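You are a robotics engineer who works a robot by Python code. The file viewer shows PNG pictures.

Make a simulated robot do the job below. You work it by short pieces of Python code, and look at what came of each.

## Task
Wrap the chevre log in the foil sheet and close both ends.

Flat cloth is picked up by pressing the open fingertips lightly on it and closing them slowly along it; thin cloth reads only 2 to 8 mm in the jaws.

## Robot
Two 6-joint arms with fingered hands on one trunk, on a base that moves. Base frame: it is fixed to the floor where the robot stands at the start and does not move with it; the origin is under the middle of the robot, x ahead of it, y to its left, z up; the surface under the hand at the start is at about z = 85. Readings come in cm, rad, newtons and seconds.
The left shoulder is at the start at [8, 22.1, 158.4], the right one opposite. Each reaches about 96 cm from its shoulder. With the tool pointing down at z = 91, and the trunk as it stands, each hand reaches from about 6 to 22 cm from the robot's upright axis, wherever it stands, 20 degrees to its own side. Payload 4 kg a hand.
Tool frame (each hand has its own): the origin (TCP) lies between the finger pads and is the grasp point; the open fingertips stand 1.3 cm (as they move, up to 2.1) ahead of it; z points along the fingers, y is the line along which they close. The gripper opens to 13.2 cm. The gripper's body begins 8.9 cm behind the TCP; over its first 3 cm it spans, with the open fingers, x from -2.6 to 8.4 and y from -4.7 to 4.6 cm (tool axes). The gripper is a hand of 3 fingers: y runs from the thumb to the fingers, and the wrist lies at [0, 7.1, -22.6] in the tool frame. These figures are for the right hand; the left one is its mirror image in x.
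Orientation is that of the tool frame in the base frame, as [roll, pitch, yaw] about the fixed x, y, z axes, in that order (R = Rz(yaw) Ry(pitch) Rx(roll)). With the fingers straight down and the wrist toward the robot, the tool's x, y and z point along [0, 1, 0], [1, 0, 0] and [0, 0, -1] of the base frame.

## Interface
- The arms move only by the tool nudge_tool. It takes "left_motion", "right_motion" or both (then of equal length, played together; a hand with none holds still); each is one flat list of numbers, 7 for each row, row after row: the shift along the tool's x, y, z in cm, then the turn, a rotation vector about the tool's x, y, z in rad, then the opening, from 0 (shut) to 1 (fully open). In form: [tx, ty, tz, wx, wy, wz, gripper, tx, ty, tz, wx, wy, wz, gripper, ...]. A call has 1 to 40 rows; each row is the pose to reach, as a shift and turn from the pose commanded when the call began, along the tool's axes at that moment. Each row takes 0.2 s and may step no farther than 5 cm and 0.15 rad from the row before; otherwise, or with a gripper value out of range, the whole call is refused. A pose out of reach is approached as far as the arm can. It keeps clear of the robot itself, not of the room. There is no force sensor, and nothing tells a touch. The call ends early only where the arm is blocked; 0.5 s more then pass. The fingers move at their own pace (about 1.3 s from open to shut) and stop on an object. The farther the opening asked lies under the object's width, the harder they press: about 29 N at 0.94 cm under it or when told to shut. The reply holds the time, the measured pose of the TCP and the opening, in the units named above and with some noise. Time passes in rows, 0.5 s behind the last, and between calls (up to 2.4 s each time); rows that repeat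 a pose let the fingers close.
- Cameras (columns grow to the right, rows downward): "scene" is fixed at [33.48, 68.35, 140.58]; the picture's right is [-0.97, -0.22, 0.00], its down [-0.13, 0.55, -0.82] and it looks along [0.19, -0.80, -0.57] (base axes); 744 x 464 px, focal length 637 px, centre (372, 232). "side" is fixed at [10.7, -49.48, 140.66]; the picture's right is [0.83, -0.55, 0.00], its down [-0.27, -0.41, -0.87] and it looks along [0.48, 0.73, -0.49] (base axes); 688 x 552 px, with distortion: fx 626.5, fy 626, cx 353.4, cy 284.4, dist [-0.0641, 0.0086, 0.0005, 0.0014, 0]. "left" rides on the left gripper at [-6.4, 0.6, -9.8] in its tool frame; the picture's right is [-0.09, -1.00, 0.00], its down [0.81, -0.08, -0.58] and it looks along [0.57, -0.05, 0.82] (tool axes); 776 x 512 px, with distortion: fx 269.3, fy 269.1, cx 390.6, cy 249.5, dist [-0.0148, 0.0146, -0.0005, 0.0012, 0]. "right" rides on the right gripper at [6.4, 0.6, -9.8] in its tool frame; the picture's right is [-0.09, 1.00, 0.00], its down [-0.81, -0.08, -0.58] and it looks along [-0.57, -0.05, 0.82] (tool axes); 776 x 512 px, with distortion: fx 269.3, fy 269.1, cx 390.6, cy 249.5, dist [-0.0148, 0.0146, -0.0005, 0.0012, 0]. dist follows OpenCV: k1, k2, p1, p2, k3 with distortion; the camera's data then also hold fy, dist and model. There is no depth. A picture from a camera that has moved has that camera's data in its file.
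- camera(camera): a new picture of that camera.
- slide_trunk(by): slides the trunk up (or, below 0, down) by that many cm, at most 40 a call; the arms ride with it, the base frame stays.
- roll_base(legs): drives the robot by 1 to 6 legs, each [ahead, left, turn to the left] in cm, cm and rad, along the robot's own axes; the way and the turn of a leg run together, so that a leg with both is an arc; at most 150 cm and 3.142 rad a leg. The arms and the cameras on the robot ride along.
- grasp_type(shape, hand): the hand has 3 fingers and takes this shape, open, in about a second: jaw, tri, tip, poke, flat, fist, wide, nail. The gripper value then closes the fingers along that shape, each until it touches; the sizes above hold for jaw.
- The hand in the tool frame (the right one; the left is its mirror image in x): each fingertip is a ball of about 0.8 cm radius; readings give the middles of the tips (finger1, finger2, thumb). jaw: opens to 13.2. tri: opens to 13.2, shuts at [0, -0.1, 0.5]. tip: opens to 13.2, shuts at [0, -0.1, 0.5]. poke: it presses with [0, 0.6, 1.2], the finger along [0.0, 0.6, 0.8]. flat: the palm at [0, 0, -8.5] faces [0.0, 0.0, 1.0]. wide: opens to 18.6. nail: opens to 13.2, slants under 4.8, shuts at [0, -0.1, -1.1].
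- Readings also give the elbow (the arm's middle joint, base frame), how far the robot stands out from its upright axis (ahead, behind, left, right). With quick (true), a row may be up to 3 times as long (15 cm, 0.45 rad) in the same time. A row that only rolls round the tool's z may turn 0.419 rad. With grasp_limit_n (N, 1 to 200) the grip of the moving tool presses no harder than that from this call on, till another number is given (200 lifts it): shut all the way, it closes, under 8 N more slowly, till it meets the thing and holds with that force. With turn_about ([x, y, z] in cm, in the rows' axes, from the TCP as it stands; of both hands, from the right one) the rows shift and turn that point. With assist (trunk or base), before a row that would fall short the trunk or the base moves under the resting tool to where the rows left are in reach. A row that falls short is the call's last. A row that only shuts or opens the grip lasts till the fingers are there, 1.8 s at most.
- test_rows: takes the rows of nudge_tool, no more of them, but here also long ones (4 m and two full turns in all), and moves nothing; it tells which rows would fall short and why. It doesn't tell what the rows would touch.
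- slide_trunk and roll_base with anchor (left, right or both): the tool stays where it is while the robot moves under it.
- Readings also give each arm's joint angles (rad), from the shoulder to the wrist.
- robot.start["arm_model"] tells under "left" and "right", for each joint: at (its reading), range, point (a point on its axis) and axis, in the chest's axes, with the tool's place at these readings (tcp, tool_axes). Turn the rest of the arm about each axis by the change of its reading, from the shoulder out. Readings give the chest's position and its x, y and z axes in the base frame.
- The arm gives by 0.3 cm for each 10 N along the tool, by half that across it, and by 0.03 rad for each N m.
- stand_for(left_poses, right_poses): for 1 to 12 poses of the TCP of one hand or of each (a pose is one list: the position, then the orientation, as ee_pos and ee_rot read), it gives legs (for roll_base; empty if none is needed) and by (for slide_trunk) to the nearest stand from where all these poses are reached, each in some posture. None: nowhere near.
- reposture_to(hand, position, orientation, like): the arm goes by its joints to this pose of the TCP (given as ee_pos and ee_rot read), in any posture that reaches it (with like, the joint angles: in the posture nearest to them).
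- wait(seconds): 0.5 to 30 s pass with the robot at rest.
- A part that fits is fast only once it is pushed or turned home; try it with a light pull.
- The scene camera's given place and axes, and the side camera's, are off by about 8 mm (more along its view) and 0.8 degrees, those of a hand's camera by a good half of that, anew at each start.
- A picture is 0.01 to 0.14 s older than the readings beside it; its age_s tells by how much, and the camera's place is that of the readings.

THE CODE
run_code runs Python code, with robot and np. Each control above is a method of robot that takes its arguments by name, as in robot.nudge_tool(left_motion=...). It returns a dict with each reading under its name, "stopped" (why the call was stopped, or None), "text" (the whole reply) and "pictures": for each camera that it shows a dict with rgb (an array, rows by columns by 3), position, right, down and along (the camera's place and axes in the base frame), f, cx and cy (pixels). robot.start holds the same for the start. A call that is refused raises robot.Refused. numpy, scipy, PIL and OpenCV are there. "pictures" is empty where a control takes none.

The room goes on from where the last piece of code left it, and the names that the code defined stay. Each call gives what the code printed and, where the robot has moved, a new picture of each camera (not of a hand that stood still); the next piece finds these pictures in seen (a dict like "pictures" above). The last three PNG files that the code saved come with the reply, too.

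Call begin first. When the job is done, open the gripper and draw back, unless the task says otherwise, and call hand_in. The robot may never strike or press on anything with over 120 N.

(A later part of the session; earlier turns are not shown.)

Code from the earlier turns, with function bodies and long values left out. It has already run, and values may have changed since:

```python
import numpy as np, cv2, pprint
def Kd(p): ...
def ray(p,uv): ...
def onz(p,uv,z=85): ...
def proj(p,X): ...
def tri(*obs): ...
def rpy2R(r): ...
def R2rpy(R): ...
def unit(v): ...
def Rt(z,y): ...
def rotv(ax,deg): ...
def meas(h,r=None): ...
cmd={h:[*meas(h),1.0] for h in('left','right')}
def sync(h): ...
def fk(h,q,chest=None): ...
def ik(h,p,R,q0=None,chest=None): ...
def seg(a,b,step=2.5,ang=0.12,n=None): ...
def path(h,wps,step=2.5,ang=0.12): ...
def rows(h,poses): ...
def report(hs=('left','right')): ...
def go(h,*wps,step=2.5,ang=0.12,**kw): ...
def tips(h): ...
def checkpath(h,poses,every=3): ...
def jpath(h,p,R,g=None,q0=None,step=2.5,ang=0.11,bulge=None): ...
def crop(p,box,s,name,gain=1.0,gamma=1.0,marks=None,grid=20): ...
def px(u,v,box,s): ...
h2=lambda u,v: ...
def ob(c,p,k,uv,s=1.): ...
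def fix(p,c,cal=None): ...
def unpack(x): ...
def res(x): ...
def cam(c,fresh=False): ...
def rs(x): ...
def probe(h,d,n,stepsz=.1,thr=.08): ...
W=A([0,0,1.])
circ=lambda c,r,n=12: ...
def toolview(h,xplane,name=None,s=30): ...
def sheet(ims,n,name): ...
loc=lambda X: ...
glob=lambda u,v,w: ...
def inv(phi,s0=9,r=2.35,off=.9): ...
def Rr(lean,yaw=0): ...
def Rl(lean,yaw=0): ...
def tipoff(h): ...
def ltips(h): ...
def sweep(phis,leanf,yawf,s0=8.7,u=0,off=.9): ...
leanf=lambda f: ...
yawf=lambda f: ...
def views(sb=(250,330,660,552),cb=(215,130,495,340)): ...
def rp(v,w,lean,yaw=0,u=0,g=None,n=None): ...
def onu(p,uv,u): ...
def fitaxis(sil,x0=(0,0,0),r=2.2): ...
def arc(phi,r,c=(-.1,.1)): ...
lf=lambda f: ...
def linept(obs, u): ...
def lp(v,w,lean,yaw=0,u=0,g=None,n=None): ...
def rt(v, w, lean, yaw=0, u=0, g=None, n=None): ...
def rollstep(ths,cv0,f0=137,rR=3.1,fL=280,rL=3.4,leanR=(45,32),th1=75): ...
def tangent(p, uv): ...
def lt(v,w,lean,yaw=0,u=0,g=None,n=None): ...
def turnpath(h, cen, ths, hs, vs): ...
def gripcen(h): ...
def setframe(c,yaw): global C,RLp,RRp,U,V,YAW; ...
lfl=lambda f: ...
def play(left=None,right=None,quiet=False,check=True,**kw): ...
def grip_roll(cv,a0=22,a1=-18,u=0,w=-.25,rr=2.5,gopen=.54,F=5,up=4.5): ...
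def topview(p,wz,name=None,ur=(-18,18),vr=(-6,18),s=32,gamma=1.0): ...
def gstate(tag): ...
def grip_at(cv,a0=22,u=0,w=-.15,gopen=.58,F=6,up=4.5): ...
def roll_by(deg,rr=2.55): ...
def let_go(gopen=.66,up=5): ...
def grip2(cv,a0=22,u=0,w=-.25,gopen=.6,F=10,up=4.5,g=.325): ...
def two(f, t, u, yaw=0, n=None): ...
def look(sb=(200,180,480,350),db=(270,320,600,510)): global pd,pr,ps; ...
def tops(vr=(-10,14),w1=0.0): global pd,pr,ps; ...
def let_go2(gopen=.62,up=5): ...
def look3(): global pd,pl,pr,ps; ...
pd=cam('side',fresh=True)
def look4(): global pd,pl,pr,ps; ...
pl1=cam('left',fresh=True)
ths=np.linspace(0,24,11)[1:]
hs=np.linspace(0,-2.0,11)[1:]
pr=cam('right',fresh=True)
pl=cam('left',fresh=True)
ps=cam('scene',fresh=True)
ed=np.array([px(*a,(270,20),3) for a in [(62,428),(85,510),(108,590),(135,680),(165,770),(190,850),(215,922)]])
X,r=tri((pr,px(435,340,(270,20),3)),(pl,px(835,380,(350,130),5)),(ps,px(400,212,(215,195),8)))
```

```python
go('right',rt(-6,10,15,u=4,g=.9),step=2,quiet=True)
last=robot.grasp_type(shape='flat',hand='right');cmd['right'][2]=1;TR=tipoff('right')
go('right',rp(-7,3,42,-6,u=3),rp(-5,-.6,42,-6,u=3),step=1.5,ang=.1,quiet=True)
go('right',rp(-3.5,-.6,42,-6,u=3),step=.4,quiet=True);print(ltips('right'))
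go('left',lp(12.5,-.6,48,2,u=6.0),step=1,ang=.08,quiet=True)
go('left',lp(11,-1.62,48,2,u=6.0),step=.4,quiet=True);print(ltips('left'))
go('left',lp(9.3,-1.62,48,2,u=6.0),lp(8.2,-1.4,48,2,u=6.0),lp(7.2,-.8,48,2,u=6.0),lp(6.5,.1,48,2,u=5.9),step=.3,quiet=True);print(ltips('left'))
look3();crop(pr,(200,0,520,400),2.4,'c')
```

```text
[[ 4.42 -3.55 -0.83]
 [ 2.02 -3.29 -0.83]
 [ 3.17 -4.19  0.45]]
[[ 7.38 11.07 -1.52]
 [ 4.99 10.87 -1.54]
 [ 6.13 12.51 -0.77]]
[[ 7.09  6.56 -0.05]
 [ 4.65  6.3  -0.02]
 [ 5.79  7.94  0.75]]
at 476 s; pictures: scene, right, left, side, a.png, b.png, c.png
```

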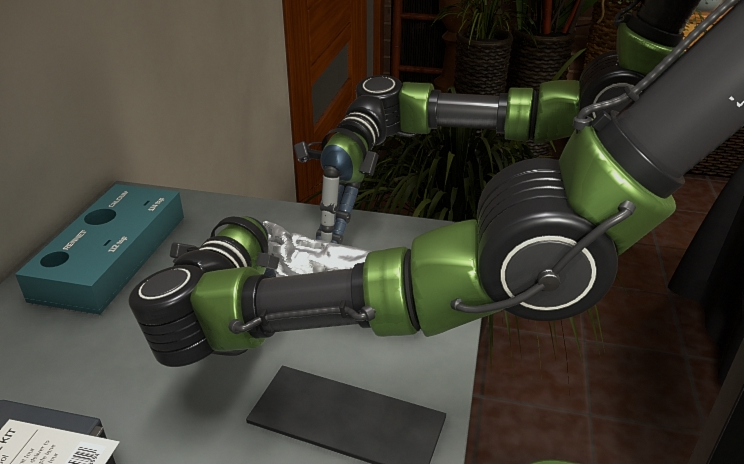

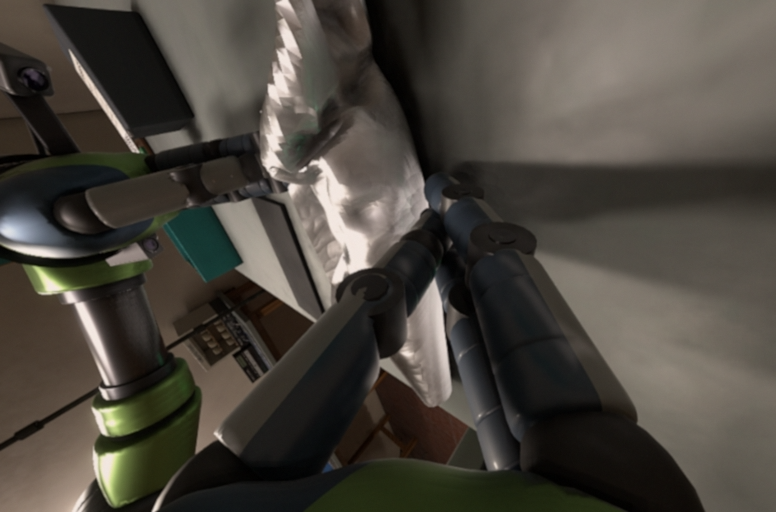

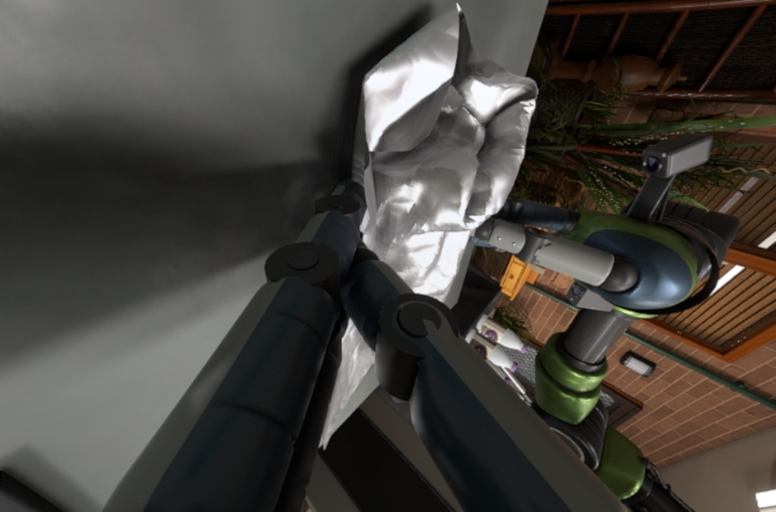

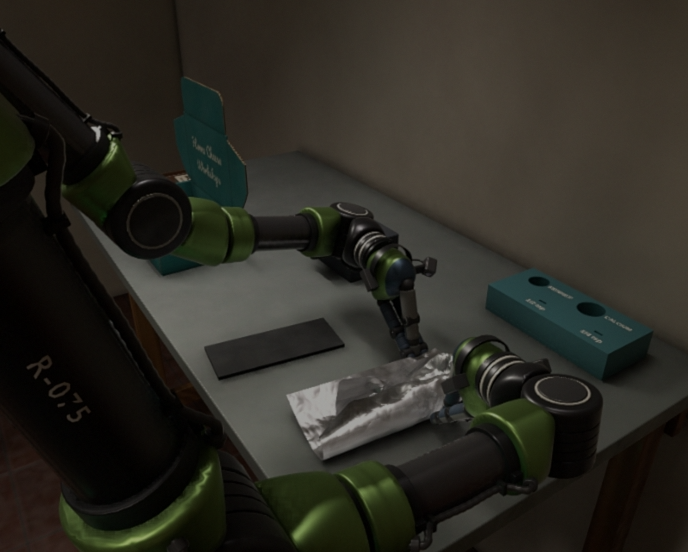

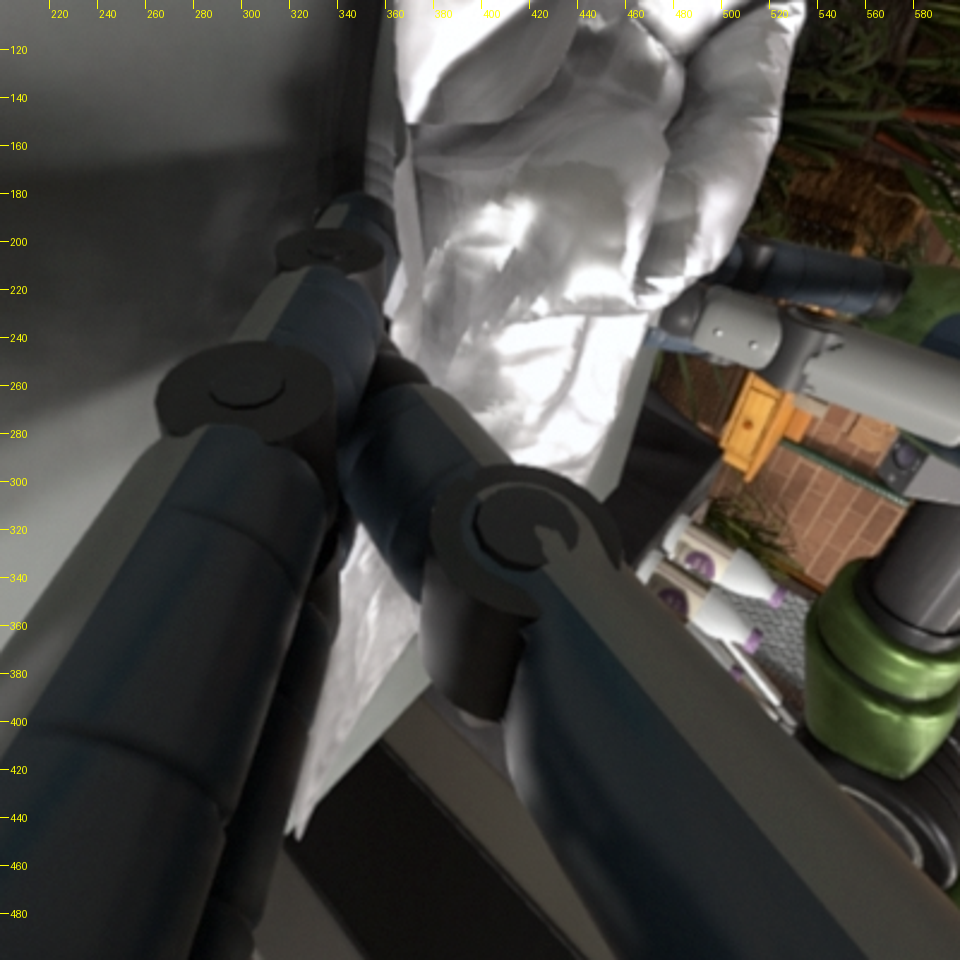

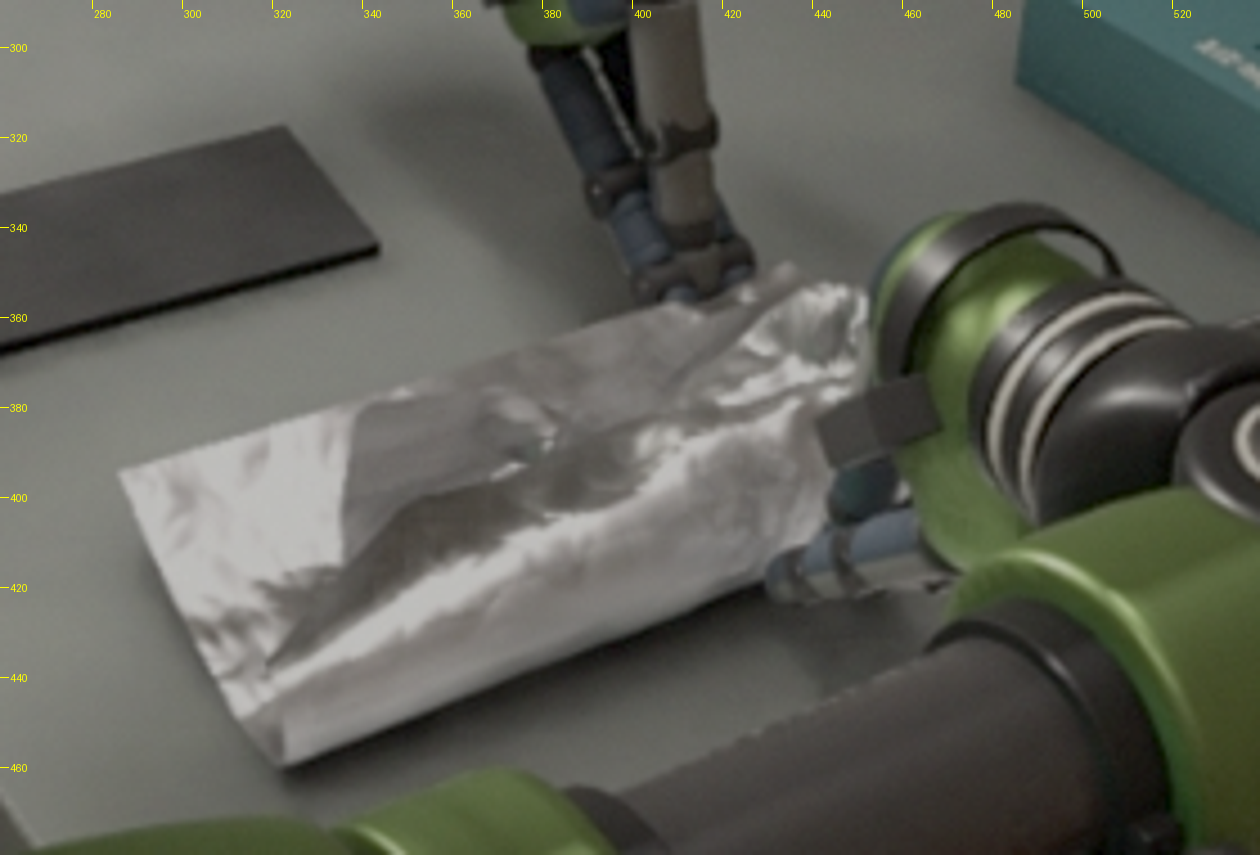

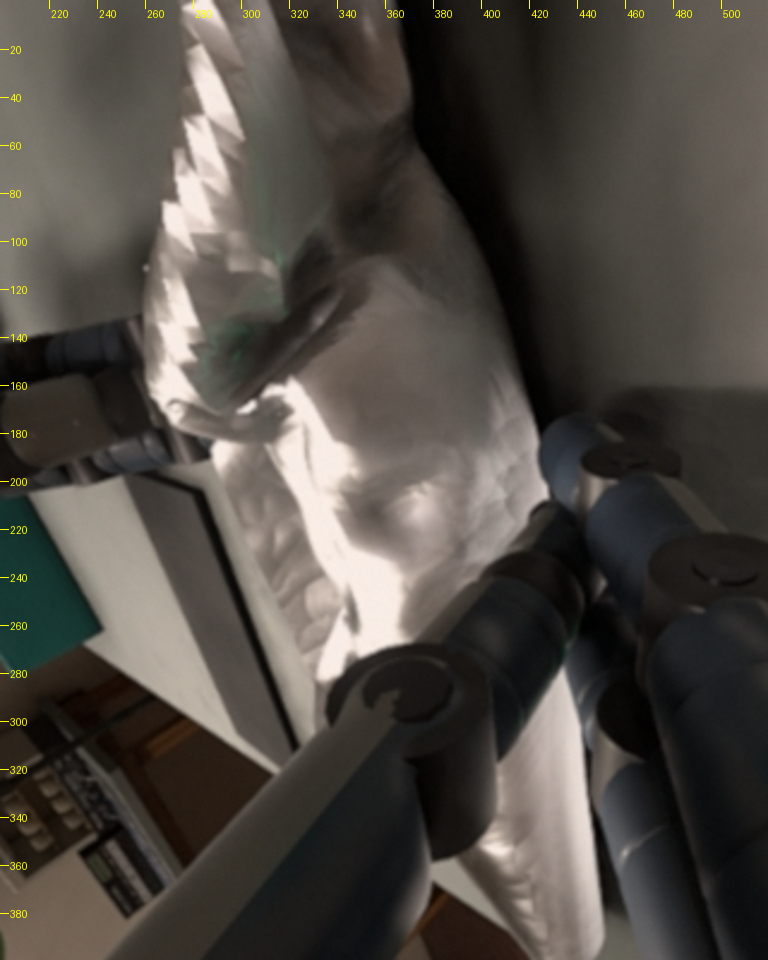

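```python
go('left',lp(5.6,.6,52,2,u=5.6),lp(4.7,1.2,55,2,u=5.3),lp(3.9,1.8,55,2,u=5.0),step=.3,ang=.04,quiet=True);print(ltips('left'))
def look5():
    global pl,pd,pr,ps
    pl=cam('left',fresh=True);pd=cam('side',fresh=True);pr=cam('right',fresh=True);ps=cam('scene',fresh=True)
    crop(pl,(280,0,600,480),2,'a',gamma=.9);crop(pd,(270,300,540,480),4.2,'b',gamma=.65);crop(pr,(200,0,520,440),2,'c')
look5()
```

```text
[[6.4  4.08 1.78]
 [3.96 3.81 1.83]
 [5.09 5.53 2.41]]
at 479 s; pictures: scene, left, side, a.png, b.png, c.png
```

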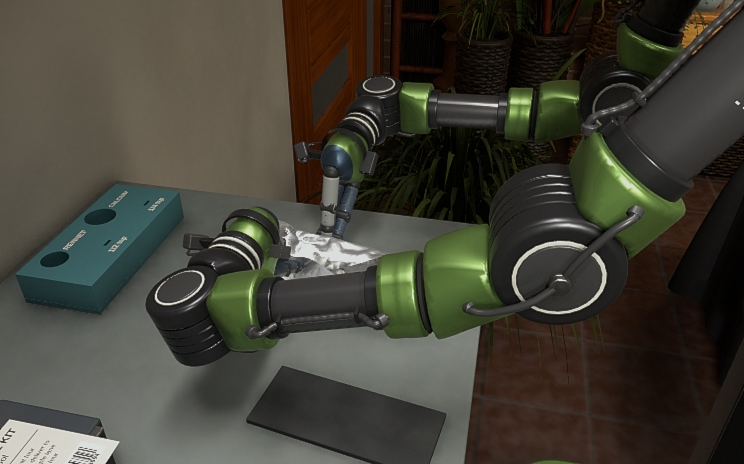

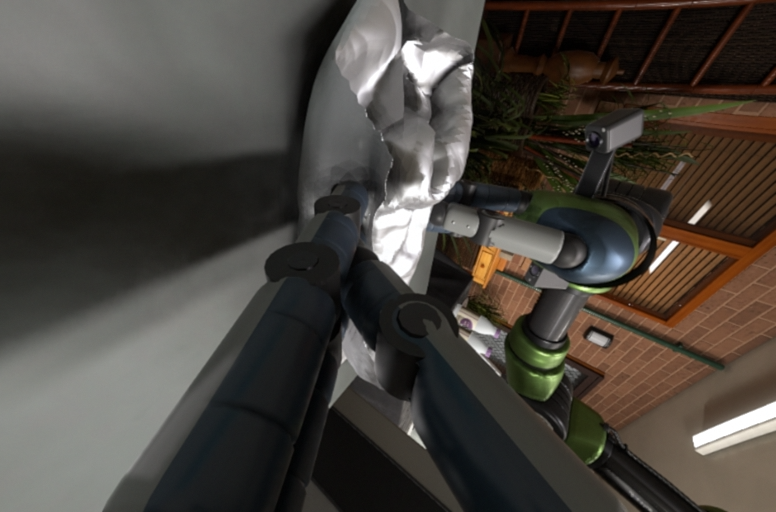

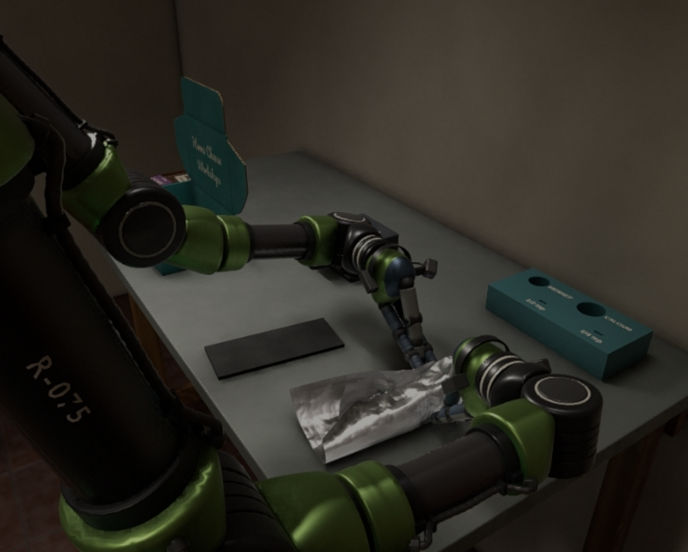

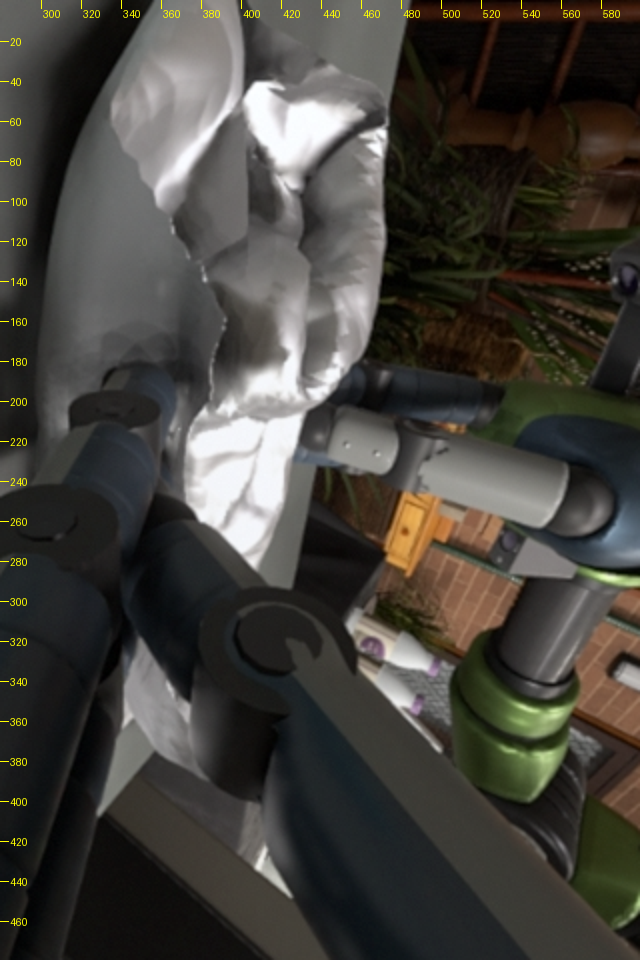

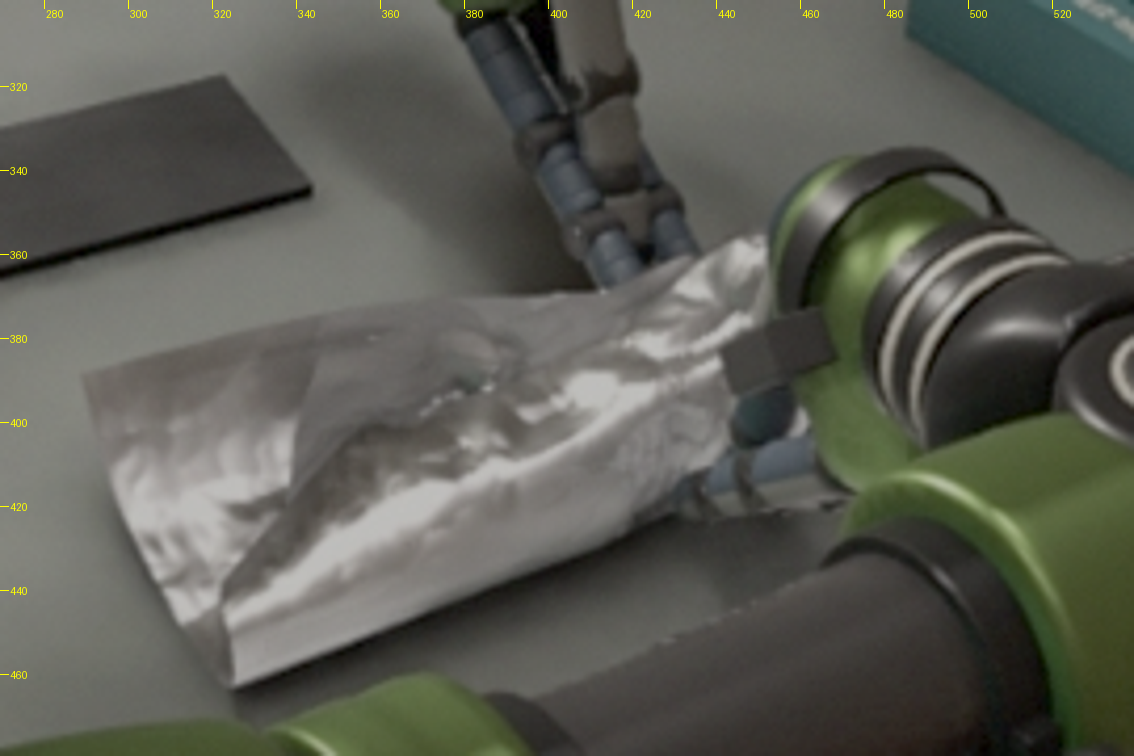

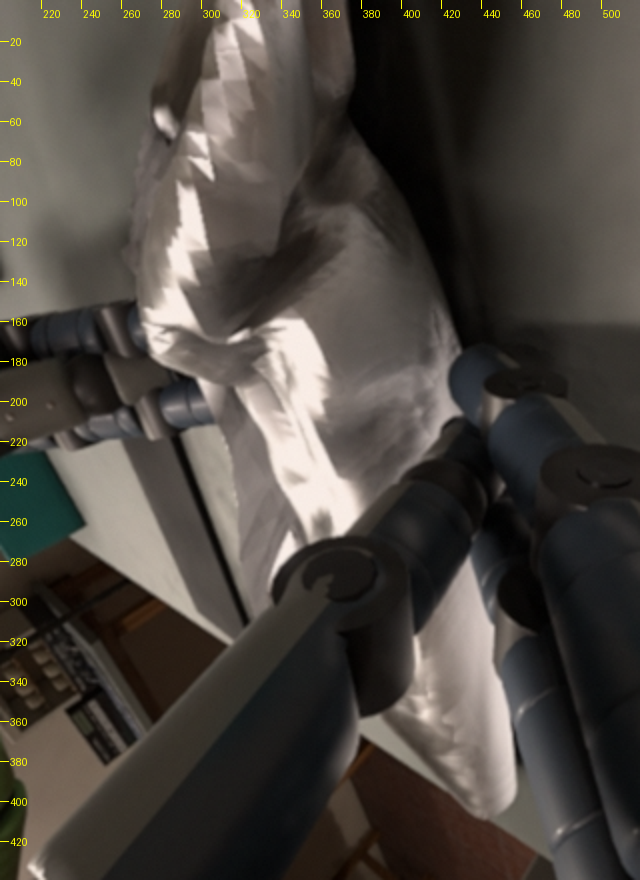

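```python
go('left',lp(5.6,1.0,55,2,u=5.0),lp(8,-.3,50,2,u=5.0),lp(11,-.6,48,2,u=4.5),step=.5,ang=.05,quiet=True)
look5()
```

```text
at 483 s; pictures: scene, left, side, a.png, b.png, c.png
```

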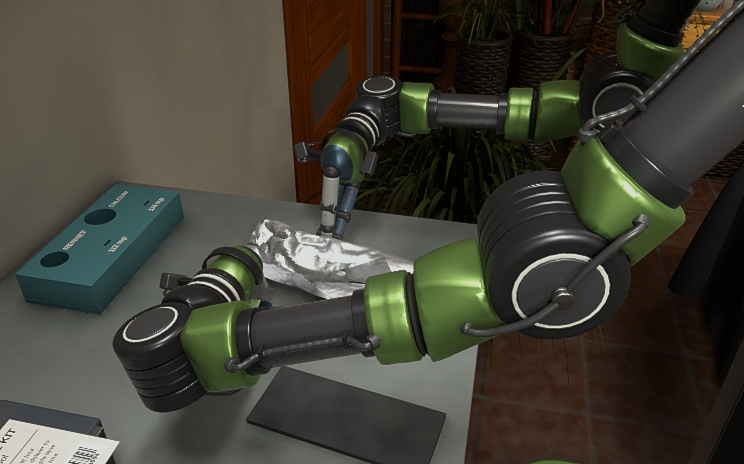

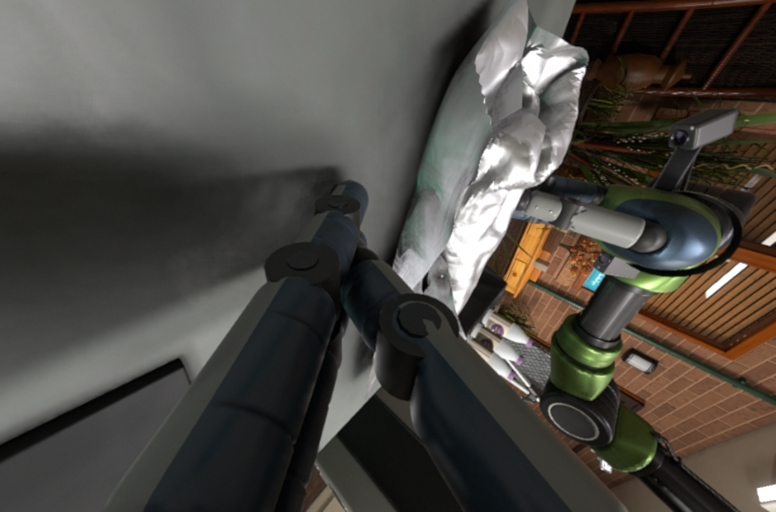

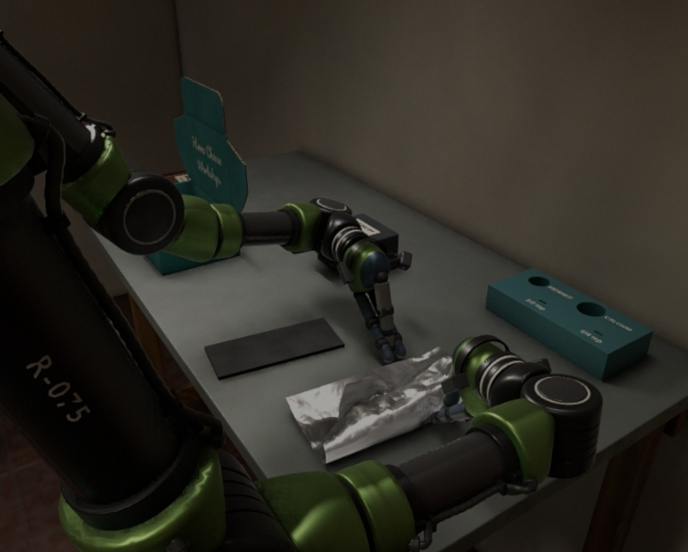

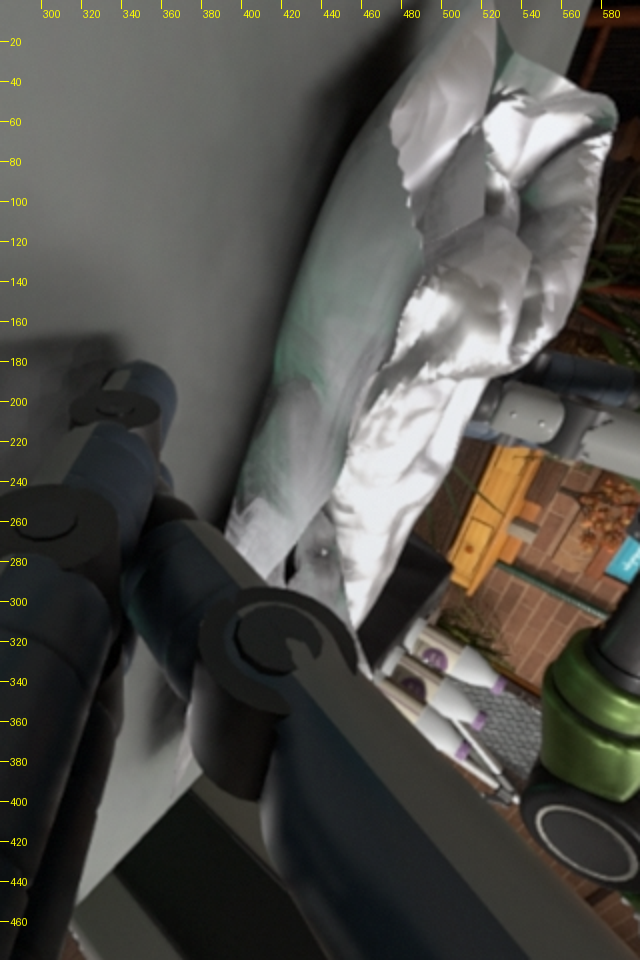

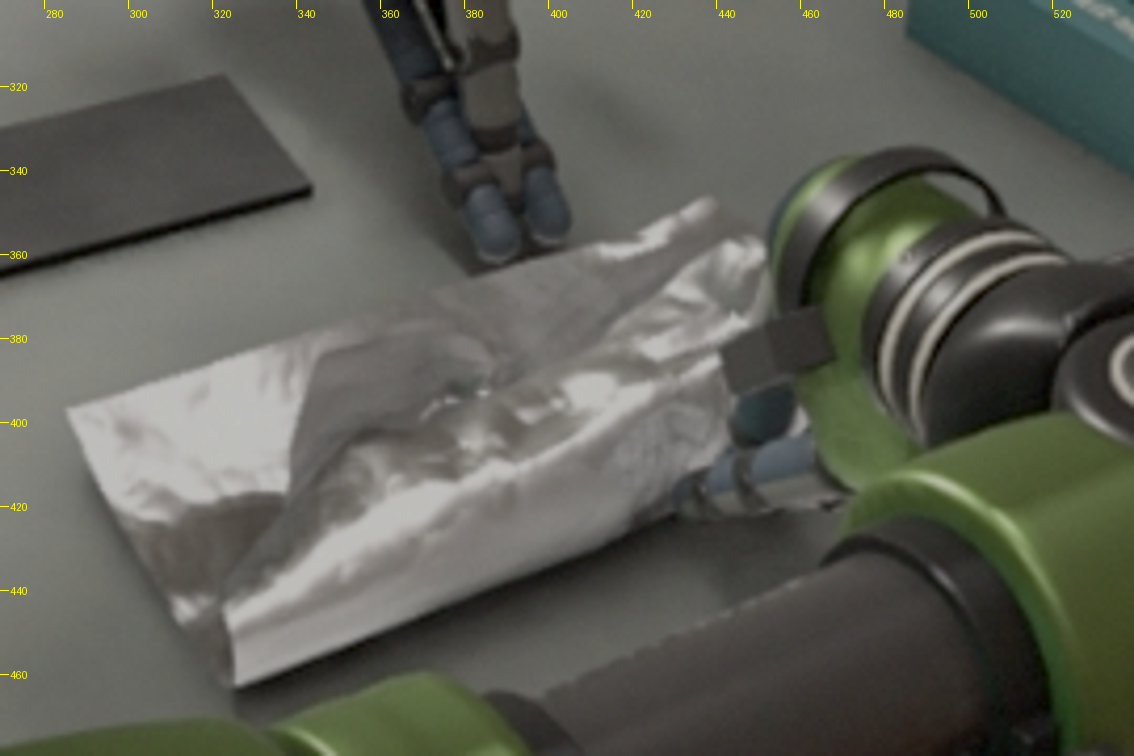

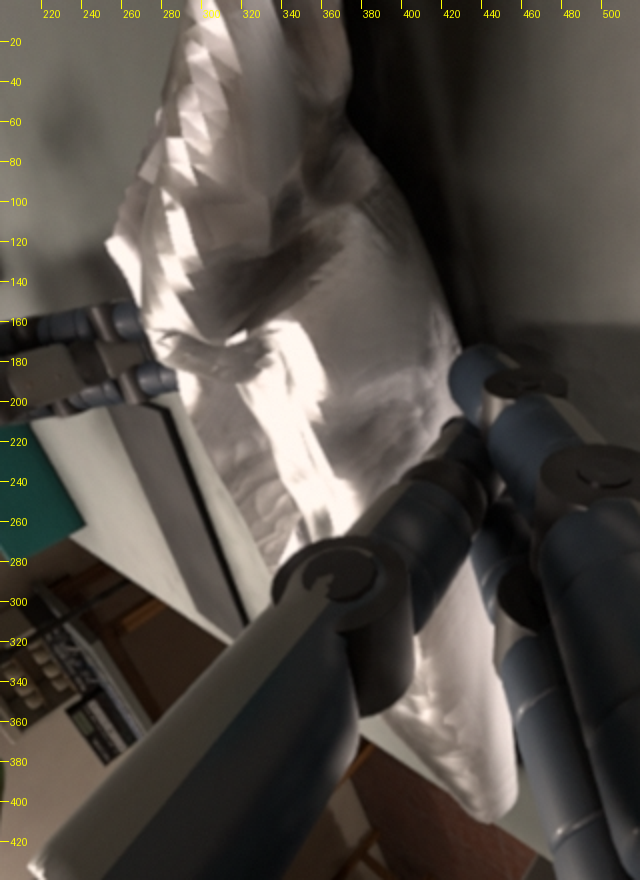

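```python
go('right',rp(-5.2,-.3,42,-6,u=3),rp(-5.2,-.3,42,-8,u=-1.2),rp(-3.9,-.5,42,-8,u=-1.2),step=.6,ang=.05,quiet=True);print(ltips('right'))
uu=-2.0
go('left',lp(10.5,-1.1,48,2,u=uu),step=1,quiet=True)
go('left',lp(7,-1.1,48,2,u=uu),lp(5.9,-.5,50,2,u=uu),lp(4.7,1.2,54,2,u=uu),lp(3.4,2.2,55,2,u=uu),step=.35,ang=.04,quiet=True);print(ltips('left'))
look5()
```

```text
[[ 0.03 -4.09 -0.66]
 [-2.37 -3.76 -0.66]
 [-1.23 -4.69  0.63]]
[[-0.65  3.5   2.2 ]
 [-3.09  3.25  2.25]
 [-1.95  4.96  2.83]]
at 494 s; pictures: scene, right, left, side, a.png, b.png, c.png
```

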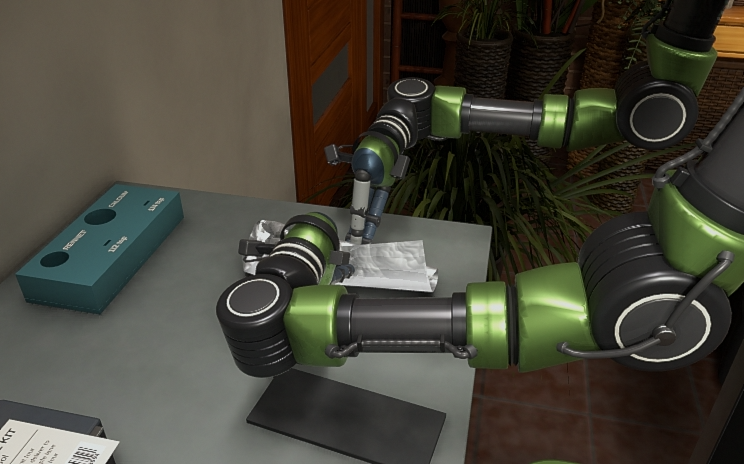

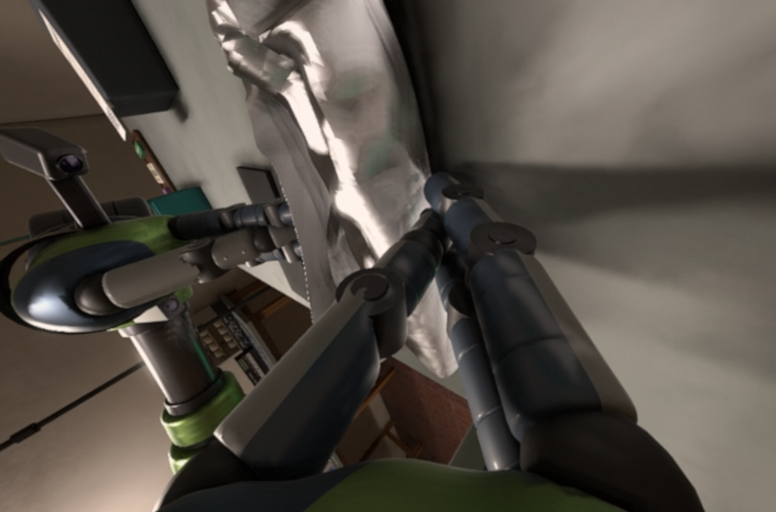

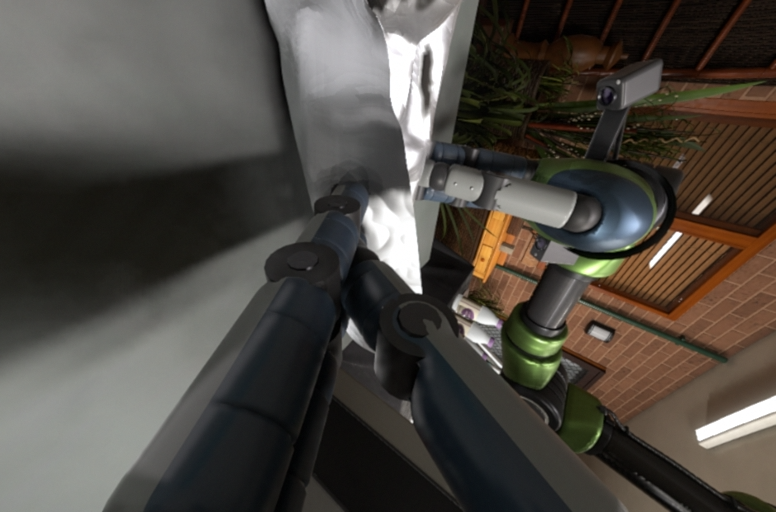

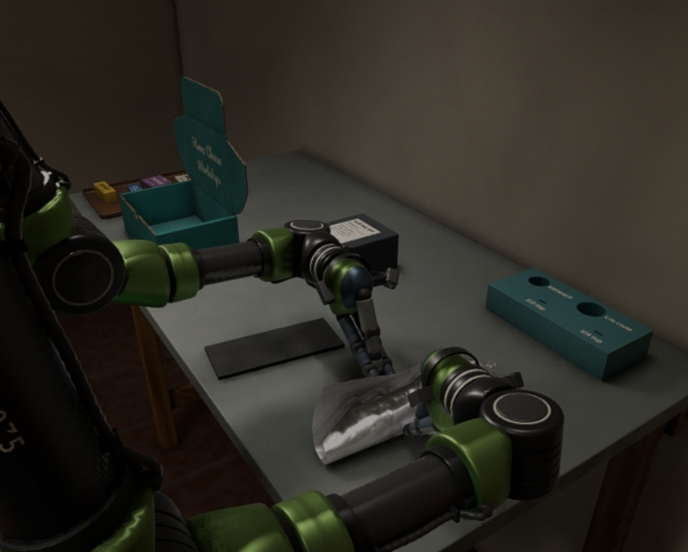

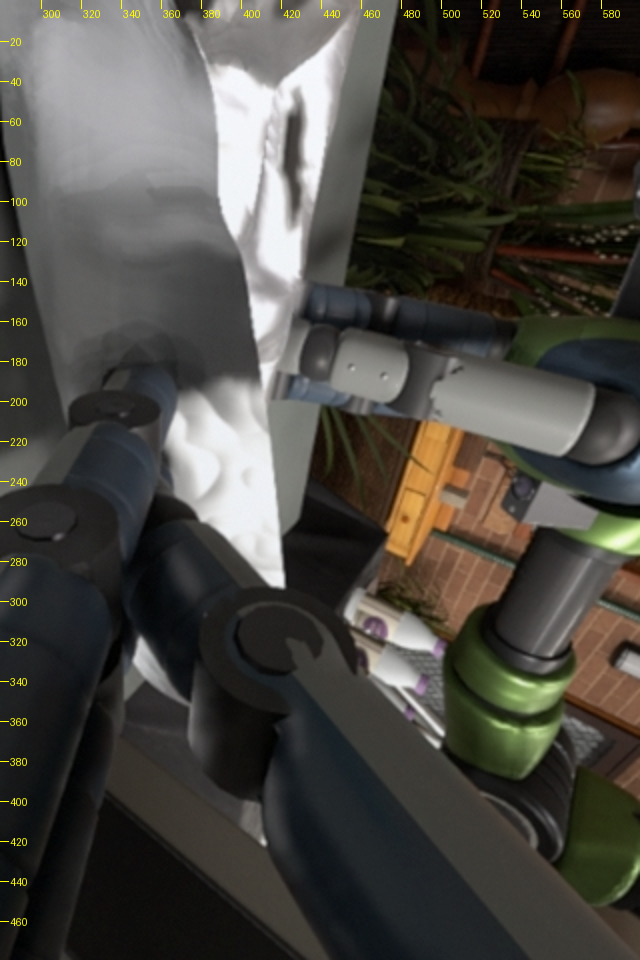

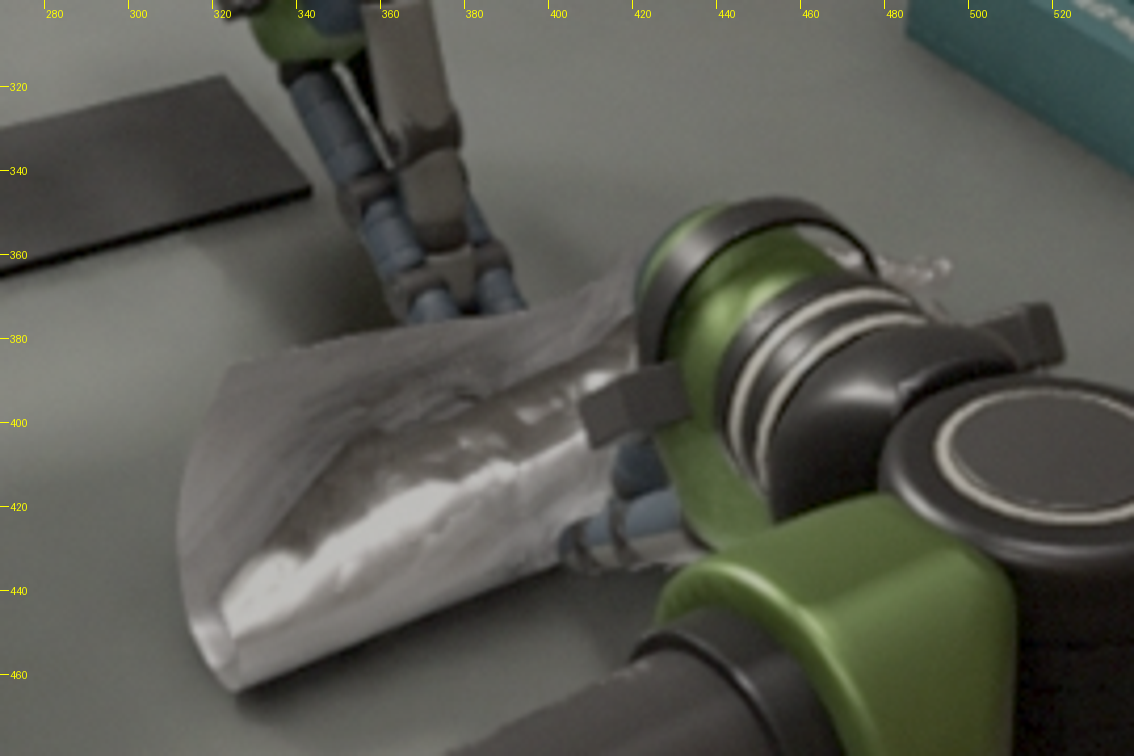

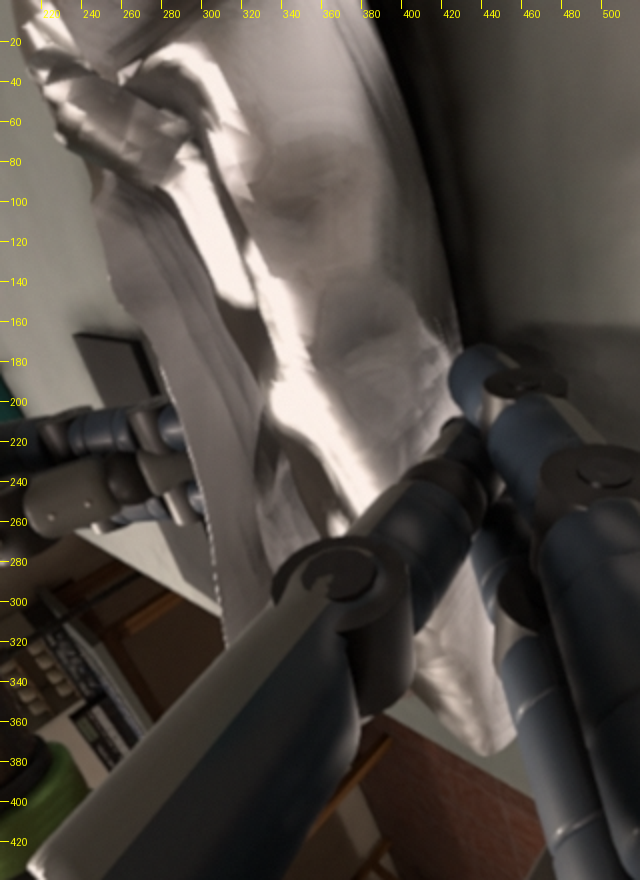

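```python
go('left',lp(2.4,2.7,55,2,u=uu),lp(1.4,2.95,55,2,u=uu),lp(.5,3.15,55,2,u=uu),step=.25,ang=.04,quiet=True);print(ltips('left'),ltips('right'))
look5()
```

```text
[[-0.64  0.48  3.2 ]
 [-3.08  0.23  3.25]
 [-1.94  1.94  3.83]] [[ 0.03 -4.12 -0.66]
 [-2.36 -3.79 -0.66]
 [-1.23 -4.72  0.63]]
at 500 s; pictures: scene, left, side, a.png, b.png, c.png
```

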